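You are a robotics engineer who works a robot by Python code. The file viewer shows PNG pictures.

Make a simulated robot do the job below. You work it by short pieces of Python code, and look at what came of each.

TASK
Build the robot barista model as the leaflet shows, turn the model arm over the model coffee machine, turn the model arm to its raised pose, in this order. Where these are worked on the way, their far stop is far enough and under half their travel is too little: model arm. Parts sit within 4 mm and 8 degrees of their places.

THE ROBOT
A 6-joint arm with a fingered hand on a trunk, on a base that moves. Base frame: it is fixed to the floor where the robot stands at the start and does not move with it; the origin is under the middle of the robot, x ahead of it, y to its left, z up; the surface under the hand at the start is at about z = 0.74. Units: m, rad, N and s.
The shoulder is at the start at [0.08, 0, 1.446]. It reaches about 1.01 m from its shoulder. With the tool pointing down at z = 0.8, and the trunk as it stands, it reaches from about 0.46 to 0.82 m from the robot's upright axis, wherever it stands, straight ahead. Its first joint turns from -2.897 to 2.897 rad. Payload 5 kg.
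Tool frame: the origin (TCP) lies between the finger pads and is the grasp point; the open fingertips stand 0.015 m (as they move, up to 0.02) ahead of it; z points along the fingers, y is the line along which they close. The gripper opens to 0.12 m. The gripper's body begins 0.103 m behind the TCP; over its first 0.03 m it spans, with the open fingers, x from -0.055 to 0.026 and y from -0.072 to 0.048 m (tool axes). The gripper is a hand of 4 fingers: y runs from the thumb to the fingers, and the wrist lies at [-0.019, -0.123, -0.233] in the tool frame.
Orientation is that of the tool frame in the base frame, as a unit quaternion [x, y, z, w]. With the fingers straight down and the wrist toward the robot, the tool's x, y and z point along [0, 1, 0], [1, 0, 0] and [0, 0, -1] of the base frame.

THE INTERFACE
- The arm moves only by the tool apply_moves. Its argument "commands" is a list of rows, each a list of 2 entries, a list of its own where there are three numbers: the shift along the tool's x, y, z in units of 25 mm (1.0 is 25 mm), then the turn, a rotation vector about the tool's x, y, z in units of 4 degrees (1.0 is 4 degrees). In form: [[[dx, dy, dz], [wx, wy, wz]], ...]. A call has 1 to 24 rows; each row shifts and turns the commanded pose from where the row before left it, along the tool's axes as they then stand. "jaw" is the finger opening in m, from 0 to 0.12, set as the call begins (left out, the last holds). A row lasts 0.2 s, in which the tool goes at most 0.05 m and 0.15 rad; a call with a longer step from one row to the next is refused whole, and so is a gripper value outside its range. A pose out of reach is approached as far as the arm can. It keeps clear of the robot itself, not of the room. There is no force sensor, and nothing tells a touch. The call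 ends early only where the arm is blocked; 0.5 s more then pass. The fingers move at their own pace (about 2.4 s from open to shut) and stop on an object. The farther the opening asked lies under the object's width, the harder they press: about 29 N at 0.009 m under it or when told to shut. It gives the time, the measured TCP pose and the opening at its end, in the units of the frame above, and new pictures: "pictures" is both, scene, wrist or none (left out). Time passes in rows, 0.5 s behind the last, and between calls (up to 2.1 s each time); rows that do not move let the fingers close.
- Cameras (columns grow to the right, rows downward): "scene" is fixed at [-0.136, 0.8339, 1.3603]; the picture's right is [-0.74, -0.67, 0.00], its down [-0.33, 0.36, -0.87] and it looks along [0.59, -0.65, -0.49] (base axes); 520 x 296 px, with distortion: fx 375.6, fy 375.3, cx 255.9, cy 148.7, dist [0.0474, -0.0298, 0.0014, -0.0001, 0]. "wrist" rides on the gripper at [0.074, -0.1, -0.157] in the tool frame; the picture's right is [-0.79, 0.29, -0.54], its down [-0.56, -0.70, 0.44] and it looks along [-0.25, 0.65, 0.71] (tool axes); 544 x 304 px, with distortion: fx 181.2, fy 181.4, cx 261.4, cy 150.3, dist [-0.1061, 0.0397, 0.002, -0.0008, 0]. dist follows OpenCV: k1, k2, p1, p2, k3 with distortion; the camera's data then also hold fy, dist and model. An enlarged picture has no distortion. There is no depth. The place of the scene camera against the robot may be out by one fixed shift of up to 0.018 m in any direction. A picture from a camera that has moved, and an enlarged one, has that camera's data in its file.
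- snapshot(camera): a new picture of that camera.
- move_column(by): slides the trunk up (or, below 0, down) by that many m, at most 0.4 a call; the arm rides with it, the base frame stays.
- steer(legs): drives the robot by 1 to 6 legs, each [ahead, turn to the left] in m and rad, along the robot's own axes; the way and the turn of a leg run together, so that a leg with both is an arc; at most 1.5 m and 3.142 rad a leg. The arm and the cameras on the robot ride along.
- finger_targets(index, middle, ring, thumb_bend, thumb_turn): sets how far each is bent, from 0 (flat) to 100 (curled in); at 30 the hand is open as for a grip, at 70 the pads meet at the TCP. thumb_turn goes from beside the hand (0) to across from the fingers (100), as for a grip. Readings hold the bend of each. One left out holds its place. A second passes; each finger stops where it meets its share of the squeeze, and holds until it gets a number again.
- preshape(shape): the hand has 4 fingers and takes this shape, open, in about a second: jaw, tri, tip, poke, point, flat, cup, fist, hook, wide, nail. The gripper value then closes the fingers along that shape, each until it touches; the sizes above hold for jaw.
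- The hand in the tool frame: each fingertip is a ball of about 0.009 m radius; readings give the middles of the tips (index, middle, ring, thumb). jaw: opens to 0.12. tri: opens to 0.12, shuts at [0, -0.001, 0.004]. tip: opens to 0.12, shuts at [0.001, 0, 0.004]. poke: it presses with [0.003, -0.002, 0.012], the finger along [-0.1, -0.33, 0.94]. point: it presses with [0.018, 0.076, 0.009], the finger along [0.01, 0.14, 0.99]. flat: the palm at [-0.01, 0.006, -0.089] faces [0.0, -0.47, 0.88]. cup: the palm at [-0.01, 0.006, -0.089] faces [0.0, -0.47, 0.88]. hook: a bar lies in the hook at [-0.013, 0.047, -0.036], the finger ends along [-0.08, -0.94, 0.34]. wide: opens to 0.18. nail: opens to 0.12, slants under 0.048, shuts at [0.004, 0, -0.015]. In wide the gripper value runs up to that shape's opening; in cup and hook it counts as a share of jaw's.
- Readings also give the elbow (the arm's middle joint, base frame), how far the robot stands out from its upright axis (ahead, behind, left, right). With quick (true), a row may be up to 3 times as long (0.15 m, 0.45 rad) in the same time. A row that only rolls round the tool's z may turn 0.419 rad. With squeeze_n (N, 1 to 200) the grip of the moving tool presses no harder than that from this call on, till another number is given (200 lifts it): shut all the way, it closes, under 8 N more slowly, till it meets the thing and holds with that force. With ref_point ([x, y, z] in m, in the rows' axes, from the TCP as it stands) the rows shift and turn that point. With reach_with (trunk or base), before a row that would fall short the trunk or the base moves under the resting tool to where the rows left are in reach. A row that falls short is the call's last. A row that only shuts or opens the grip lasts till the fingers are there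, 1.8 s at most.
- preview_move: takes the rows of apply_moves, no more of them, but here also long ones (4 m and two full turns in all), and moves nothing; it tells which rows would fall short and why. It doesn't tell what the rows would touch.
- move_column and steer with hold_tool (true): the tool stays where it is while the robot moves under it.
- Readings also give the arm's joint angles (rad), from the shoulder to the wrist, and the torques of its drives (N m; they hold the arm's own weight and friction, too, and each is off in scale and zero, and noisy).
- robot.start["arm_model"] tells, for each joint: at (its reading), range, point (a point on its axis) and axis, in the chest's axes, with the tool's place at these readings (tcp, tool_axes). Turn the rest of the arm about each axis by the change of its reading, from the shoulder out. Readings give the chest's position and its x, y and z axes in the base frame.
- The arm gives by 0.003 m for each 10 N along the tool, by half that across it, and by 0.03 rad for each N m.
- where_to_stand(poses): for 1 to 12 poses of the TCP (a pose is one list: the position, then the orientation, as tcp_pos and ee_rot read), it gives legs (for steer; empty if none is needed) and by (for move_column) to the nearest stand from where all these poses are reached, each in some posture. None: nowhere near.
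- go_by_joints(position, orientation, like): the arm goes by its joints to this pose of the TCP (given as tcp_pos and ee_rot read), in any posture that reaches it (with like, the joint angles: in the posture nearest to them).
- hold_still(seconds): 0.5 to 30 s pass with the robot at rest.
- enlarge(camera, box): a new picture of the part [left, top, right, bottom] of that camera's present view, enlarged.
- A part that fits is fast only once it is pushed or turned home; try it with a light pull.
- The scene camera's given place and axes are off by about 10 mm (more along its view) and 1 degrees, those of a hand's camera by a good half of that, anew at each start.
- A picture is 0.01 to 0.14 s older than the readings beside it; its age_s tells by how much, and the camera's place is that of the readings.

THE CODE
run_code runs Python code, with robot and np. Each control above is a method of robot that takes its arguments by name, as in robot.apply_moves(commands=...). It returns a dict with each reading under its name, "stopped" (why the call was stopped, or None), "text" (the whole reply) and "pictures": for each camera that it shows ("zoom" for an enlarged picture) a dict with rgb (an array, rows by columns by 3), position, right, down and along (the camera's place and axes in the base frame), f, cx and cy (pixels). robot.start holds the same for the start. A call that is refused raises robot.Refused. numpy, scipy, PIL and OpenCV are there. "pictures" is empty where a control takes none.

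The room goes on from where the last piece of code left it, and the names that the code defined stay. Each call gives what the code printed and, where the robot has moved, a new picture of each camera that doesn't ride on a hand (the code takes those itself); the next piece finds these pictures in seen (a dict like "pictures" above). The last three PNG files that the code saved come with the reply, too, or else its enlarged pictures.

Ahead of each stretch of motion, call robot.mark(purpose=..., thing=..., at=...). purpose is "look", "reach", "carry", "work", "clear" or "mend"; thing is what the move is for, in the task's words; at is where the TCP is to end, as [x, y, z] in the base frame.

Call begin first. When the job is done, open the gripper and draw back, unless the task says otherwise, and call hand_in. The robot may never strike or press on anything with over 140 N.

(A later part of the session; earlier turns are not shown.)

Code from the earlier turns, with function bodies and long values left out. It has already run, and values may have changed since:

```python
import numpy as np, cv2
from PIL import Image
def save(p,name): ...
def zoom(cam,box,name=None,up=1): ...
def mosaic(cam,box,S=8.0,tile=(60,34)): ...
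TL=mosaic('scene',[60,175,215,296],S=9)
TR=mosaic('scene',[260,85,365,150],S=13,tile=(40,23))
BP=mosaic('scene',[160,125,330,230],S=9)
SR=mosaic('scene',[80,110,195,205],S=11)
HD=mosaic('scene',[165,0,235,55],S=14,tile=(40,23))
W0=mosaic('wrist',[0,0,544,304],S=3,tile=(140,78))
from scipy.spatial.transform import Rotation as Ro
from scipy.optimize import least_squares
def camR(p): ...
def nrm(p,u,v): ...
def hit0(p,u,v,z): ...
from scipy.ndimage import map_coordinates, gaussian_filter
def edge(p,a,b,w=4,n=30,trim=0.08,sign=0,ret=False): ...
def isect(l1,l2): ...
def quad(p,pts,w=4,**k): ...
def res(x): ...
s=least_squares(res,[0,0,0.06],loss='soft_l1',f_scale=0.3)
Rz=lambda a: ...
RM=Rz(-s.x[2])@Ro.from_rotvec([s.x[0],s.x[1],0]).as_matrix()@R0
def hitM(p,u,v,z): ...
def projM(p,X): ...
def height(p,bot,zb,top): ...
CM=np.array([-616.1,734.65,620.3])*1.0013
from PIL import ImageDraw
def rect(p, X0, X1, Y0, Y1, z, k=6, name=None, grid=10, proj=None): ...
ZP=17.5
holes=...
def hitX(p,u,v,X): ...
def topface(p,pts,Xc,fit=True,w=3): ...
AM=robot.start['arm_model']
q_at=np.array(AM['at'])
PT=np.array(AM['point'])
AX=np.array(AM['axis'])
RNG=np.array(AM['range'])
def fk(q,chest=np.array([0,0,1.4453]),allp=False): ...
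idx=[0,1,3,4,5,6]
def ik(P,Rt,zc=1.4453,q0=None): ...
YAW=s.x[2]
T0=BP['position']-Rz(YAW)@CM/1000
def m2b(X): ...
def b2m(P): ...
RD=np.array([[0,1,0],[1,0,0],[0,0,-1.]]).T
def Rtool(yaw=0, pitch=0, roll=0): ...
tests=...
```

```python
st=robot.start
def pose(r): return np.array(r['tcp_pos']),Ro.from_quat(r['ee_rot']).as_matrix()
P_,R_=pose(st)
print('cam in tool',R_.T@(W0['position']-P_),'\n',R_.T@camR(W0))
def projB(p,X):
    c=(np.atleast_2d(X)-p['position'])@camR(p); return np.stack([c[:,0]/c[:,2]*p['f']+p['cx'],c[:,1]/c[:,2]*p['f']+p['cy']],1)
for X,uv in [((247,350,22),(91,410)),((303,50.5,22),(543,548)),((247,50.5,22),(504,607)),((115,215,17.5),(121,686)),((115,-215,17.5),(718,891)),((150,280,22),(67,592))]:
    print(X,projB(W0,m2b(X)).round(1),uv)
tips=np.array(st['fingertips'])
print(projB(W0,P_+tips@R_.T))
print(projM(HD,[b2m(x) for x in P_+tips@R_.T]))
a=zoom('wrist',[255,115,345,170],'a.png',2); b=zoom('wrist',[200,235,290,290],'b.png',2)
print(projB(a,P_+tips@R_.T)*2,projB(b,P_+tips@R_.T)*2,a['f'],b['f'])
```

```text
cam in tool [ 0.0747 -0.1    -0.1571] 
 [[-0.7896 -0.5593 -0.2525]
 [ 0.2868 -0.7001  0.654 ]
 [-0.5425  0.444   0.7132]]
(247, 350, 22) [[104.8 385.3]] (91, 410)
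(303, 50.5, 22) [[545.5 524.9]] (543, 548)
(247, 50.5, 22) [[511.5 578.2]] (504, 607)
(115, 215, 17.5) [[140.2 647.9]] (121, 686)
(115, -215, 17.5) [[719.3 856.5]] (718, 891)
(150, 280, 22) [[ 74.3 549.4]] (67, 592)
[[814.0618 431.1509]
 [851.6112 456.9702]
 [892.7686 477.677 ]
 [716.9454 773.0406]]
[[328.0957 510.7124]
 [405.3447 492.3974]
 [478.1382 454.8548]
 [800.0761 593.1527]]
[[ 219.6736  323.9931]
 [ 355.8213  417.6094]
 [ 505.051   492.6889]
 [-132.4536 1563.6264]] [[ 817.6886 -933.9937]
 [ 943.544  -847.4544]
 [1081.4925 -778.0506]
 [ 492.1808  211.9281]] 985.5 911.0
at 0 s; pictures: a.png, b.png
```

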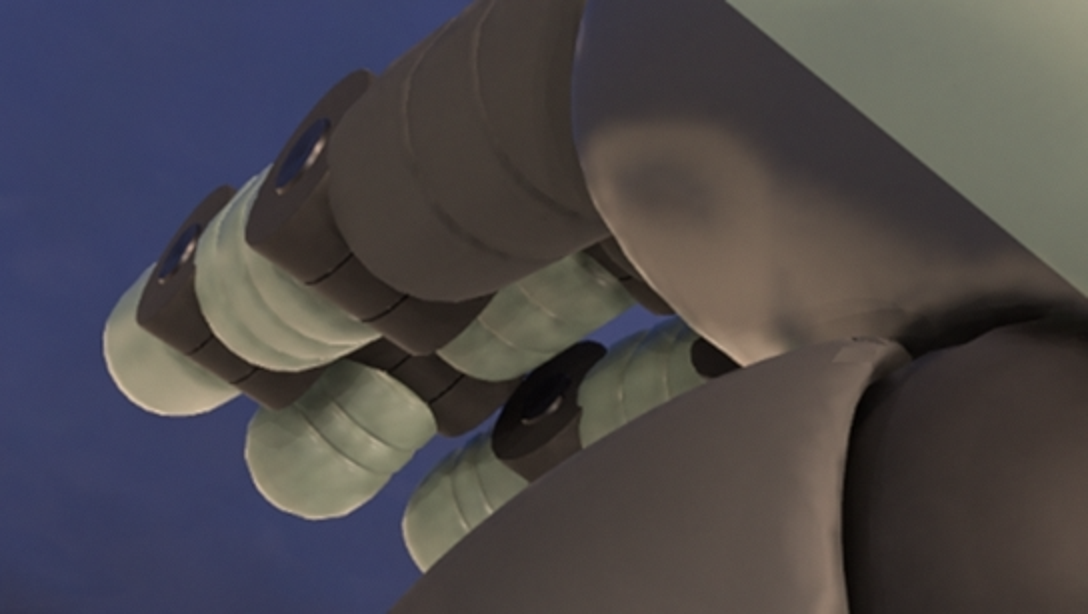

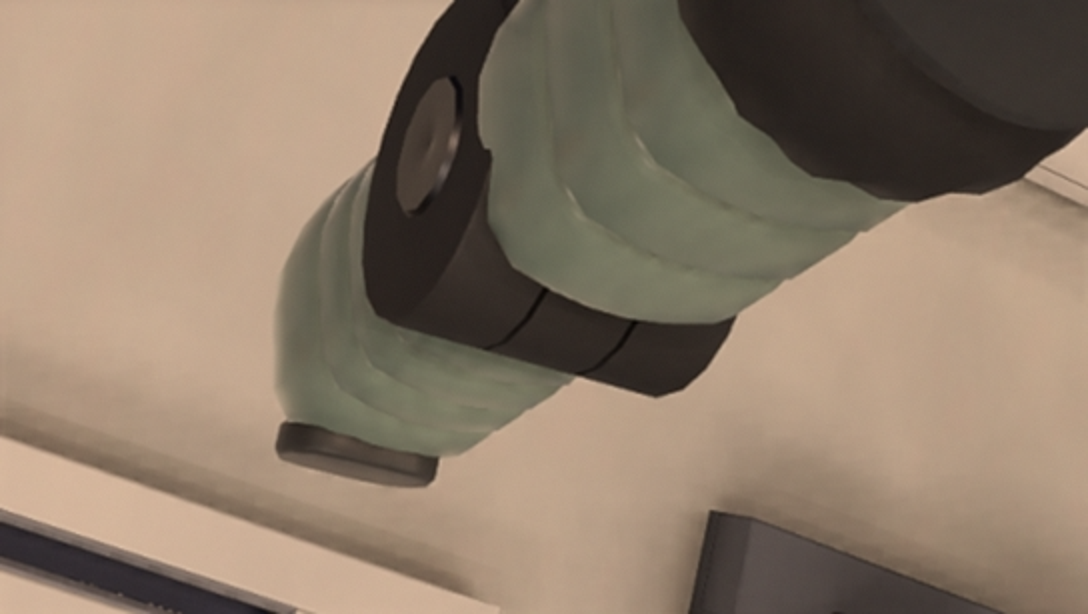

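```python
CT0=np.array([0.0747,-0.1,-0.1571]); RT0=R_.T@camR(W0)
YAW0=YAW; CB0=BP['position'].copy(); RM0=RM.copy(); CM0=CM.copy()
# x: 0 dyaw,1:4 dT(mm),4 scale(1e-3),5:8 hand-eye dt(mm),8:11 hand-eye rot(mrad),11:13 M tilt(mrad)
xcal=np.zeros(13)
def geo(x):
    Rm=Ro.from_rotvec([x[11]/1e3,x[12]/1e3,0]).as_matrix()@Rz(YAW0+x[0]/1e3)
    return Rm,T0+x[1:4]/1e3,(1+x[4]/1e3)/1000,CT0+x[5:8]/1e3,Ro.from_rotvec(x[8:11]/1e3).as_matrix()@RT0
def m2b(X,x=None):
    Rm,T,sc,_,_=geo(xcal if x is None else x); return np.array(X,float)@Rm.T*sc+T
def b2m(P,x=None):
    Rm,T,sc,_,_=geo(xcal if x is None else x); return (np.array(P,float)-T)@Rm/sc
def wcam(p,x=None):
    # true wrist camera pose in base, from the picture's nominal pose
    _,_,_,ct,rt=geo(xcal if x is None else x)
    Rt=camR(p)@RT0.T; P=p['position']-Rt@CT0
    if 'pose' in p: P,Rt=p['pose']
    return P+Rt@ct,Rt@rt
def isw(p): return np.linalg.norm(p['position']-CB0)>0.01
def camM(p,x=None):
    if not isw(p): return CM,RM
    c,r=wcam(p,x); return b2m(c,x),geo(xcal if x is None else x)[0].T@r
def prj(p,X,x=None):
    C,Rr=camM(p,x); c=(np.atleast_2d(X)-C)@Rr; return np.stack([c[:,0]/c[:,2]*p['f']+p['cx'],c[:,1]/c[:,2]*p['f']+p['cy']],1)
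def hit(p,u,v,z,ax=2):
    C,Rr=camM(p); d=Rr@nrm(p,u,v); return C+d*(z-C[ax])/d[ax]
def slim(p): return {k:v for k,v in p.items() if k not in('rgb','_g')}
OBS=[]  # (kind,pic,data,uv,sigma_mrad)
def addpt(p,X,uv,sg): OBS.append(('M',slim(p),np.array(X,float),np.array(uv,float),sg))
def addB(p,Pb,uv,sg): OBS.append(('B',slim(p),np.array(Pb,float),np.array(uv,float),sg))
def addL(p,XA,XB,A,B,sg): OBS.append(('L',slim(p),np.array([XA,XB],float),np.array([A,B],float),sg))
def resid(x,obs=None,prior=True):
    out=[]
    for k,p,D,uv,sg in (OBS if obs is None else obs):
        if k=='M': out+=list((prj(p,D,x)[0]-uv)/p['f']*1e3/sg)
        elif k=='B': out+=list((prj(p,b2m(D,x),x)[0]-uv)/p['f']*1e3/sg)
        else:
            a,b=prj(p,D,x); d=(b-a)/np.linalg.norm(b-a); n=np.array([-d[1],d[0]]); out+=list((uv-a)@n/p['f']*1e3/sg)
    if prior: out+=list(x/np.array([20,25,25,25,3,6,6,6,10,10,10,0.7,0.7]))
    return np.array(out)
def solve():
    global xcal
    so=least_squares(resid,xcal,loss='soft_l1',f_scale=1.5); xcal=so.x
    print('x',xcal.round(2)); print('sd',np.sqrt(np.diag(np.linalg.inv(so.jac.T@so.jac))).round(2)); print('rms',np.sqrt(np.mean(so.fun**2)).round(2)); return so
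TB=P_+tips@R_.T
for i,uv in enumerate([(238,513),(322,503),(394,459),(707,601)]): addB(HD,TB[i],uv,0.8)
for i,uv in enumerate([(178,343),(320,447),(477,523)]): addB(a,TB[i],np.array(uv)/2,3)
addB(b,TB[3],(205,159),8)
for X,uv in [((247,349.3,22),(91,410)),((302.7,50.5,22),(543,548)),((247,50.5,22),(504,607)),((115,215,17.5),(121,686)),((115,-215,17.5),(718,891)),((150,280,22),(67,592)),((277.5,334.6,122),(110,305)),((277.5,65,122),(536,525))]: addpt(W0,X,uv,3)
so=solve(); print(so.fun.round(1))
```

```text
x [ -2.17 -13.21 -12.18   1.23  -0.87  -4.9    9.     0.06   3.4    3.04  -2.02  -0.03   0.01]
sd [5.56 1.84 2.16 1.39 2.95 1.26 1.4  1.38 4.51 3.39 5.33 0.7  0.7 ]
rms 1.54
[ 0.6  0.7 -0.7 -1.3 -0.3  0.2  0.2 -0.5  0.1  1.2  0.1 -0.2 -0.4 -0.  -0.  -0.8 -0.4  0.9 -0.3  0.2  2.1 -1.6  0.5 -0.2  1.2  0.4 -7.7 -5.2  0.4  0.8  0.1
  0.2 -0.1 -0.5 -0.5  0.  -0.3 -0.8  1.5  0.   0.3  0.3 -0.2 -0.   0. ]
at 0 s; pictures: none, as the robot has not moved
```

```python
OBS=[o for o in OBS if not (o[0]=='M' and o[2][1]==280)]; so=solve()
from scipy.spatial.transform import Slerp
LAST=st; CMD=[P_.copy(),R_.copy()]; LOG=[]
def Rtool(yaw=0,pitch=0,roll=0):
    return geo(xcal)[0]@Rz(np.radians(yaw))@RD@Ro.from_rotvec([-np.radians(pitch),0,0]).as_matrix()@Ro.from_rotvec([0,np.radians(roll),0]).as_matrix()
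def rep(r,tag=''):
    global LAST
    LAST=r; P,Rr=pose(r); LOG.append((tag,{k:v for k,v in r.items() if k not in('pictures','text')},CMD[0].copy(),CMD[1].copy()))
    Rm=geo(xcal)[0]
    print(tag,'t%.1f'%r['clock'],'M',b2m(P).round(1),'dev',(Rm.T@(P-CMD[0])*1e3).round(1),'rdev',np.degrees(Rm.T@Ro.from_matrix(Rr@CMD[1].T).as_rotvec()).round(2),'open %.1f'%(r['opening']*1e3),'chest %.3f'%r['chest position'][2],'' if not r['stopped'] else 'STOP '+str(r['stopped']))
    return r
def rows_from(poses,P0,R0_):
    rows=[]
    for P,Rr in poses:
        rows.append([list(map(float,R0_.T@(P-P0)/0.025)),list(map(float,np.degrees(Ro.from_matrix(R0_.T@Rr).as_rotvec())/4))]); P0,R0_=P,Rr
    return rows
def path(wps,P0,R0_,v=0.04,w=0.13,blend=0.03,ease=True):
    # wps: list of (P,R); corner-rounded path, sampled per row
    Ps=[P0]+[p for p,_ in wps]; Rs=[R0_]+[r for _,r in wps]
    L=[max(np.linalg.norm(Ps[i+1]-Ps[i]),np.linalg.norm(Ro.from_matrix(Rs[i].T@Rs[i+1]).as_rotvec())*v/w,1e-6) for i in range(len(wps))]
    S=np.r_[0,np.cumsum(L)]; sl=Slerp(S,Ro.from_matrix(np.array(Rs))); Ps=np.array(Ps)
    f=lambda s:np.stack([np.interp(s,S,Ps[:,k]) for k in range(3)],-1)
    n=int(np.ceil(S[-1]/v+(1 if ease and S[-1]>v else 0)-1e-9)); n=max(n,1)
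    wt=np.ones(n)
    if ease and n>2: wt[0]=wt[-1]=0.5
    ss=np.cumsum(wt)/wt.sum()*S[-1]; out=[]
    for s_ in ss:
        s_=min(s_,S[-1]); h=min(blend,s_,S[-1]-s_); out.append((f(np.linspace(s_-h,s_+h,9)).mean(0),sl(s_).as_matrix()))
    return out
def run(poses,tag='',**kw):
    r=None
    for i in range(0,len(poses),24):
        ch=poses[i:i+24]; rows=rows_from(ch,*CMD)
        r=robot.apply_moves(commands=rows,**kw); CMD[0],CMD[1]=ch[-1][0].copy(),ch[-1][1].copy(); rep(r,tag)
        if r['stopped']: print(r['text'][:600]); break
    return r
def go(wps,tag='',v=0.04,blend=0.03,hold=0,**kw):
    ps=path([(m2b(X),Rr) for X,Rr in wps],*CMD,v=v,blend=blend); ps+= [ps[-1]]*hold
    return run(ps,tag,**kw)
def column(by):
    r=robot.move_column(by=float(by)); CMD[0]=CMD[0]+np.array([0,0,by]); return rep(r,'col')
def mark(purpose,thing,X): robot.mark(purpose=purpose,thing=thing,at=[float(v) for v in m2b(X)])
def tipsM(r=None):
    r=r or LAST; P,Rr=pose(r); return b2m(P+np.array(r['fingertips'])@Rr.T)
mark('reach','screen',(275,125,118))
r=rep(robot.preshape(shape='tri'),'shape'); print(r['fingertips'],r['bend'])
r=column(-0.13)
print(r['text'])
V1=mosaic('wrist',[0,40,300,304],S=5,tile=(100,56)); save(V1,'a.png')
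```

```text
x [ -2.23 -12.68 -12.59   1.06  -0.78  -4.77   8.72   0.61   1.55   1.12  -2.73  -0.02   0.01]
sd [5.59 1.84 2.18 1.38 2.93 1.26 1.39 1.36 4.54 3.43 5.34 0.7  0.7 ]
rms 0.64
shape t0.9 M [194.8 -13.7 373.4] dev [-0.1  0.   0.1] rdev [0. 0. 0.] open 118.6 chest 1.445 
[[0.0109, 0.0686, 0.0041], [-0.0118, 0.0689, 0.0041], [-0.0328, -0.0078, -0.0631], [-0.0003, -0.07, 0.0017]] [31.0, 30.0, 94.0, 30.0, 97.0]
col t3.1 M [194.8 -13.9 245.7] dev [-0.1 -0.2  2.5] rdev [0. 0. 0.] open 118.6 chest 1.317 
clock: 3.1
tcp_pos: [0.7045, 0.1192, 0.9858]
ee_rot: [0.707, 0.707, -0.001, 0.0]
opening: 0.1186
shape: tri
bend: [31.0, 30.0, 95.0, 30.0, 97.0]
fingertips: [[0.0109, 0.0686, 0.0041], [-0.0119, 0.0687, 0.0058], [-0.0329, -0.0079, -0.066], [-0.0003, -0.07, 0.0017]]
joint angles: [-0.197, 0.571, 0.0, 1.826, -0.12, -1.759, 0.134]
joint torques: [-0.97, 27.04, -0.31, 6.55, -0.16, 1.23, 0.25]
elbow: [0.325, 0.0456, 0.994]
trunk travel left (down, up): [-0.595, 0.245]
robot x, y, heading: [-0.0008, 0.0019, 0.0]
stands out: [0.796, 0.296, 0.338, 0.338]
chest position: [0.0004, 0.0001, 1.3167]
chest axes: [[1.0, 0.0, 0.0002], [0.0, 1.0, 0.0], [-0.0002, 0.0, 1.0]]
at 3 s; pictures: scene, a.png
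```

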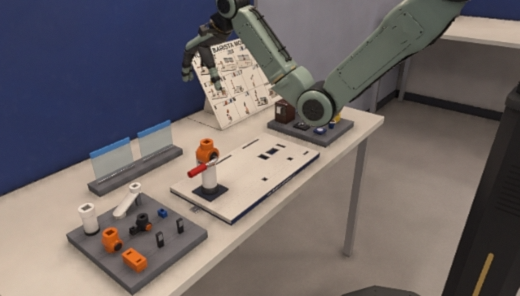

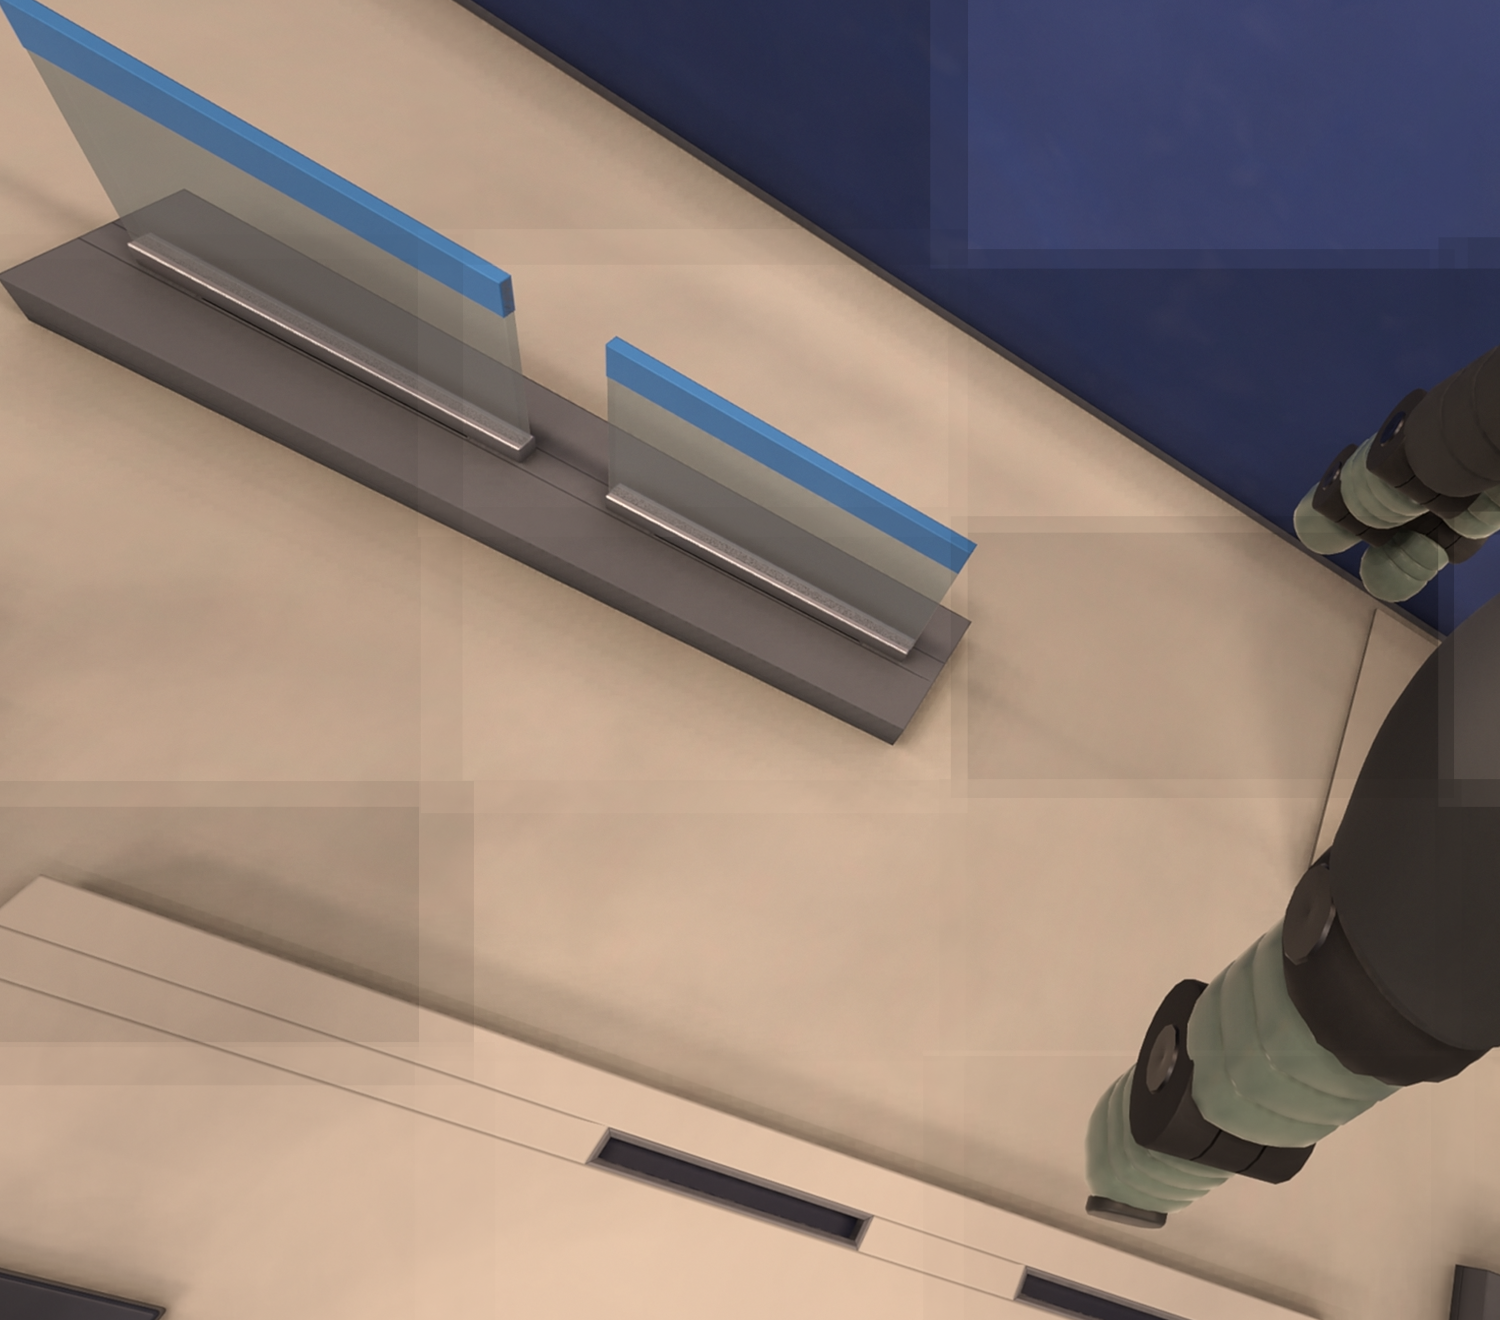

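```python
def rectE(Xc,Yc,dx,dy,z):
    c=[(Xc+dx/2,Yc+dy/2,z),(Xc+dx/2,Yc-dy/2,z),(Xc-dx/2,Yc-dy/2,z),(Xc-dx/2,Yc+dy/2,z)]
    return [(np.array(c[i]),np.array(c[(i+1)%4])) for i in range(4)]
HOLE={'slotR':(99,-120.1,9,84),'slotL':(99,19.2,9,84),'tank':(10.95,-172.1,36,14),'mach':(11,-125.2,28,44),'drip':(10.9,-78.3,36,24),'carton':(-61,-120.1,18,18),'sign':(-80.9,-181.9,9,28),'card':(-69,19.4,16,16)}
EDG={k:rectE(*v,ZP) for k,v in HOLE.items()}
EDG['plate']=rectE(0,0,230,430,ZP)
EDG['rack']=[(np.array([302.9,349.7,22]),np.array([302.5,50.5,22])),(np.array([302.5,50.5,22]),np.array([246.7,50.6,22])),(np.array([247,349.5,22]),np.array([303,349.6,22]))]
def autoedges(p,edges,w=4,seg=30,sg=0.7,draw=None,mask=None):
    n=0; H,W=p['rgb'].shape[:2]
    for A,B in edges:
        k=max(1,int(round(np.linalg.norm(B-A)/seg)))
        for i in range(k):
            a3=A+(B-A)*i/k;b3=A+(B-A)*(i+1)/k; C,Rr=camM(p)
            if min((a3-C)@Rr[:,2],(b3-C)@Rr[:,2])<20: continue
            a,b=prj(p,[a3,b3])
            if min(*a,*b)<8 or max(a[0],b[0])>W-8 or max(a[1],b[1])>H-8 or np.linalg.norm(a-b)<14: continue
            if mask and (mask(a) or mask(b)): continue
            try: e=edge(p,a,b,w=w,n=12,trim=0.2)
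            except Exception: continue
            d=(e[1]-e[0])/np.linalg.norm(e[1]-e[0]); d0=(b-a)/np.linalg.norm(b-a); ang=abs(d[0]*d0[1]-d[1]*d0[0])
            m=(e[0]+e[1])/2; nn=np.array([-d[1],d[0]]); g=lambda q:p['_g'][int(np.clip(q[1],0,H-1)),int(np.clip(q[0],0,W-1))]
            con=np.linalg.norm(g(m+2.5*nn)-g(m-2.5*nn))
            if e[2]<0.25 and e[3]>=10 and ang<0.04 and con>22:
                addL(p,a3,b3,e[0]*0.75+e[1]*0.25,e[0]*0.25+e[1]*0.75,sg); n+=1
                if draw is not None: draw.append((e[0],e[1]))
    return n
def overlay(p,edges,name,up=1,crop=None,col=(0,255,0),extra=[]):
    im=np.asarray(p['rgb']).astype(np.uint8).copy()
    if up!=1: im=cv2.resize(im,None,fx=up,fy=up,interpolation=cv2.INTER_CUBIC)
    T=lambda a:tuple(int(v) for v in ((np.array(a)+0.5)*up-0.5)*16)
    for A,B in edges:
        a,b=prj(p,[A,B])
        if np.abs([a,b]).max()<2e4: cv2.line(im,T(a),T(b),col,1,cv2.LINE_AA,4)
    for a,b in extra: cv2.line(im,T(a),T(b),(255,0,0),1,cv2.LINE_AA,4)
    if crop: im=im[crop[1]:crop[3],crop[0]:crop[2]]
    if name: Image.fromarray(im).save(name)
    return im
def rawpx(cam,X):
    # raw (distorted) pixel of M point
    if cam=='scene': C,Rr=CM,RM; f,cx,cy,d=375.6,255.9,148.7,[0.0474,-0.0298,0.0014,-0.0001,0]
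    else:
        P,Rt=pose(LAST); Rm,_,_,ct,rt=geo(xcal); C=b2m(P+Rt@ct); Rr=Rm.T@Rt@rt; f,cx,cy,d=181.2,261.4,150.3,[-0.1061,0.0397,0.002,-0.0008,0]
    c=(np.atleast_2d(X)-C)@Rr
    return cv2.projectPoints(c.reshape(-1,1,3),np.zeros(3),np.zeros(3),np.array([[f,0,cx],[0,f,cy],[0,0,1]]),np.array(d))[0].reshape(-1,2)
def look(cam,X,wpx=60):
    u,v=rawpx(cam,X)[0]; WW,HH=(520,296) if cam=='scene' else (544,304); h=wpx*HH/WW
    x=np.clip(u-wpx/2,0,WW-wpx-1e-3);y=np.clip(v-h/2,0,HH-h-1e-3)
    return zoom(cam,[x,y,x+wpx,y+h])
def ball(p,X,dirv,rad=9.0,span=75,w=8):
    C,Rr=camM(p); c=prj(p,X)[0]; rp=rad/np.linalg.norm(X-C)*p['f']; t=prj(p,X+np.array(dirv))[0]-c; a0=np.arctan2(t[1],t[0])
    G=gaussian_filter(np.asarray(p['rgb']).astype(float),(0.8,0.8,0)); pts=[]
    for a in a0+np.radians(np.linspace(-span,span,41)):
        d=np.array([np.cos(a),np.sin(a)]); s=np.arange(rp-w,rp+w,0.25); q=c+s[:,None]*d
        pr=np.stack([map_coordinates(G[...,ch],[q[:,1],q[:,0]],order=1,mode='nearest') for ch in range(3)],1); m=np.linalg.norm(np.gradient(pr,axis=0),axis=1); pts.append(q[np.argmax(m)])
    pts=np.array(pts); so=least_squares(lambda z:np.r_[np.linalg.norm(pts-z[:2],axis=1)-z[2],(z[2]-rp)*0.3],[*c,rp],loss='cauchy',f_scale=0.4)
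    return so.x[:2],so.x[2]/rp*rad,np.mean(np.abs(so.fun[:-1])<0.7),c
for X,uv in [((302.5,50.5,22),(971,622)),((246.7,50.6,22),(897,729)),((303,349.6,22),(184,189)),((115,215,17.5),(41,877)),((103.5,61.2,17.5),(609,1127)),((94.5,-22.8,17.5),(859,1251))]: addpt(V1,X,uv,3); print(prj(V1,X).round(1),uv)
so=solve()
ALL=sum(EDG.values(),[])
OBS=[o for o in OBS if o[0]!='M']
dr=[];print(autoedges(V1,ALL,w=4,draw=dr,mask=lambda a:a[0]>1080 and a[1]<1240),autoedges(W0,ALL,w=3,sg=1,mask=lambda a:a[0]>640 and a[1]<860))
S1=look('scene',tipsM()[[0,3]].mean(0),60)
for i in (0,1,3): print(ball(S1,tipsM()[i],(0,0,-1)))
so=solve()
overlay(V1,ALL,'a.png',extra=dr); overlay(S1,[(t,t+[0,0,-9]) for t in tipsM()],'b.png',up=2);
```

```text
[[967.9 624. ]] (971, 622)
[[899.9 732.3]] (897, 729)
[[184.3 191.2]] (184, 189)
[[ 36.9 875.8]] (41, 877)
[[ 608.6 1128.2]] (609, 1127)
[[ 855.8 1249.8]] (859, 1251)
x [ -1.44 -11.99 -13.28   1.    -1.06  -4.72   8.82   1.03   0.96   0.22  -2.61  -0.03  -0.05]
sd [5.31 1.2  1.62 1.32 2.91 1.18 1.16 1.04 3.12 2.38 5.24 0.69 0.69]
rms 0.68
33 36
(array([119.6866, 114.4055]), np.float64(9.247572234674989), np.float64(0.975609756097561), array([121.1903, 112.9198]))
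(array([166.7352, 101.0341]), np.float64(9.463026396663857), np.float64(0.9512195121951219), array([170.7519, 101.9584]))
(array([406.8001, 184.8268]), np.float64(11.651993155394623), np.float64(0.7804878048780488), array([406.8471, 184.8309]))
x [  0.98  -9.67 -13.74   1.42  -2.52  -7.14   8.75   3.3   -3.14   4.36  -5.5    0.2   -1.53]
sd [5.99 0.78 1.63 1.11 2.28 1.1  0.82 0.62 0.51 1.12 5.99 0.66 1.27]
rms 1.84
at 3 s; pictures: a.png, b.png
```

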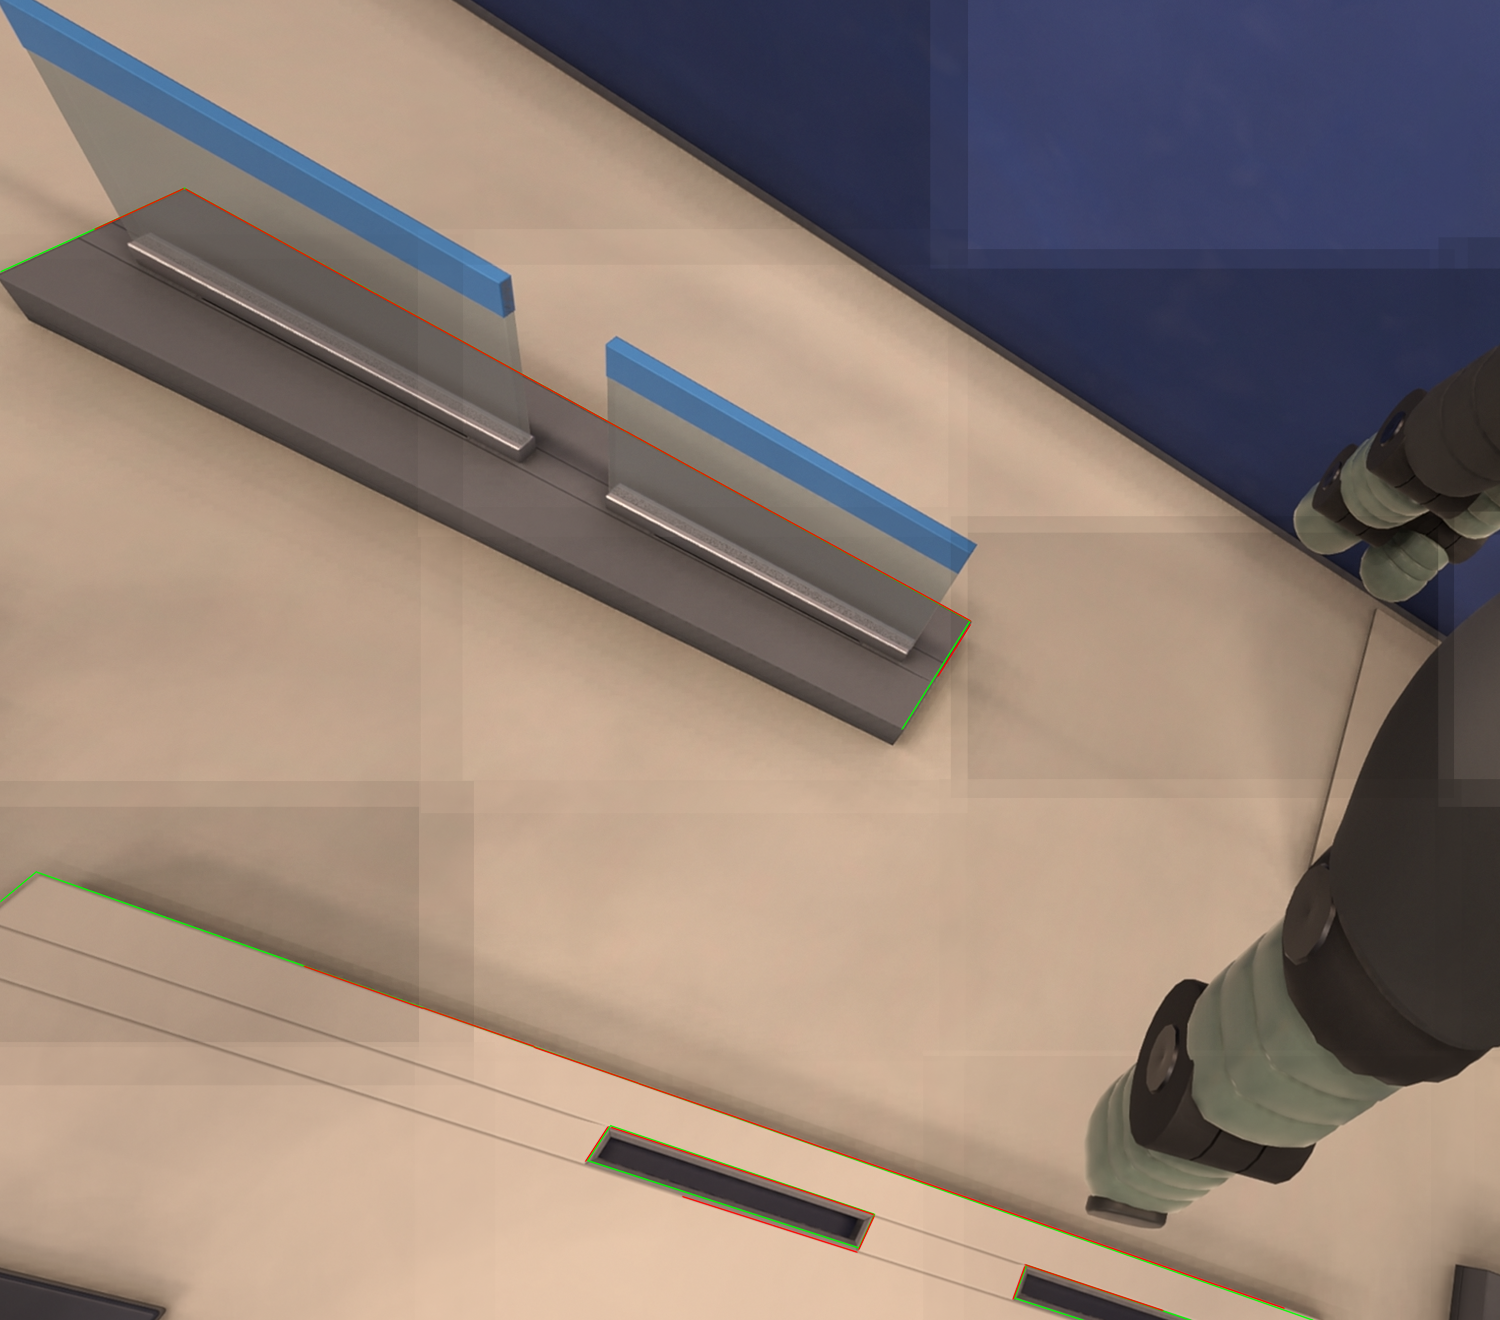

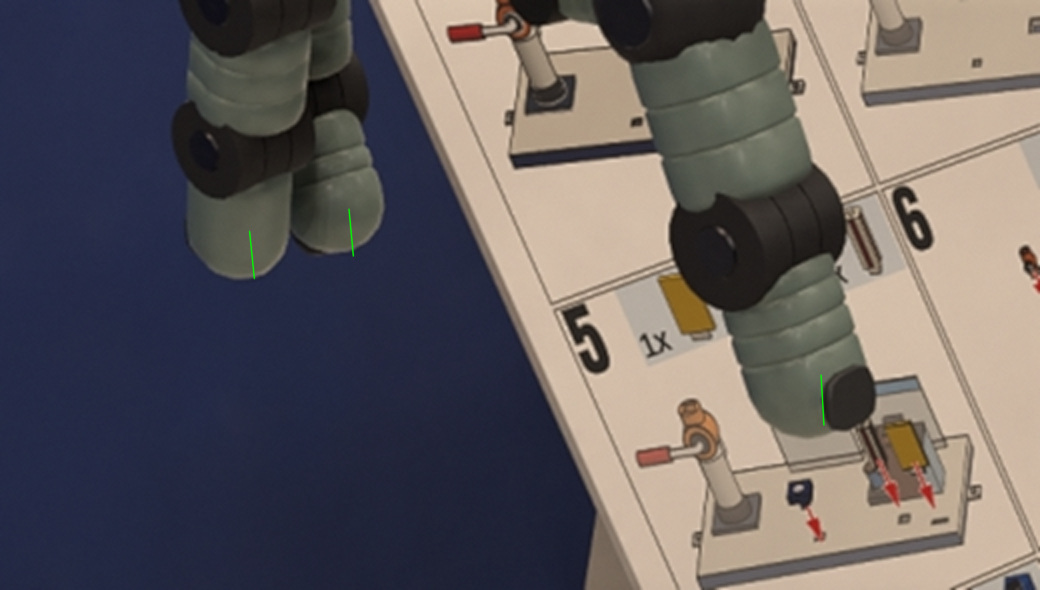

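```python
for i,w in ((0,0.5),(1,0.7)):
    c=ball(S1,b2m(m2b(tipsM()[i])),(0,0,-1),w=9); print(c); addB(S1,m2b(tipsM()[i]),c[0],w)
so=solve()
mark('reach','screen',(275,125,118))
r=go([((275,125,165),Rtool()),((275,125,150),Rtool())],'pre',jaw=0.035)
print(r['fingertips'],r['bend'])
V2=mosaic('wrist',[0,0,330,304],S=4,tile=(100,56))
S2=look('scene',(275,125,140),60)
overlay(V2,ALL,'a.png');overlay(S2,[(t,t+[0,0,-9]) for t in tipsM()],'b.png',up=2);
```

```text
(array([119.8006, 114.4953]), np.float64(9.208870918723846), np.float64(0.9512195121951219), array([124.2838, 114.981 ]))
(array([166.601 , 100.7756]), np.float64(9.562860456334207), np.float64(0.9512195121951219), array([174.0044, 103.9906]))
x [ -0.19  -9.98 -13.89   1.24  -2.73  -7.2    8.51   3.47  -3.1    3.92  -4.33   0.16  -1.56]
sd [5.6  0.8  1.51 0.95 2.16 1.03 0.82 0.55 0.51 1.13 5.6  0.66 1.29]
rms 1.84
pre t4.8 M [273.6 125.4 152.2] dev [-1.4  0.4  2.2] rdev [0.   0.25 0.12] open 40.0 chest 1.317 
[[0.0114, 0.027, 0.0047], [-0.0114, 0.027, 0.0048], [-0.0329, -0.0079, -0.066], [0.0002, -0.0311, 0.0044]] [58.0, 58.0, 95.0, 54.0, 100.0]
at 5 s; pictures: scene, a.png, b.png
```

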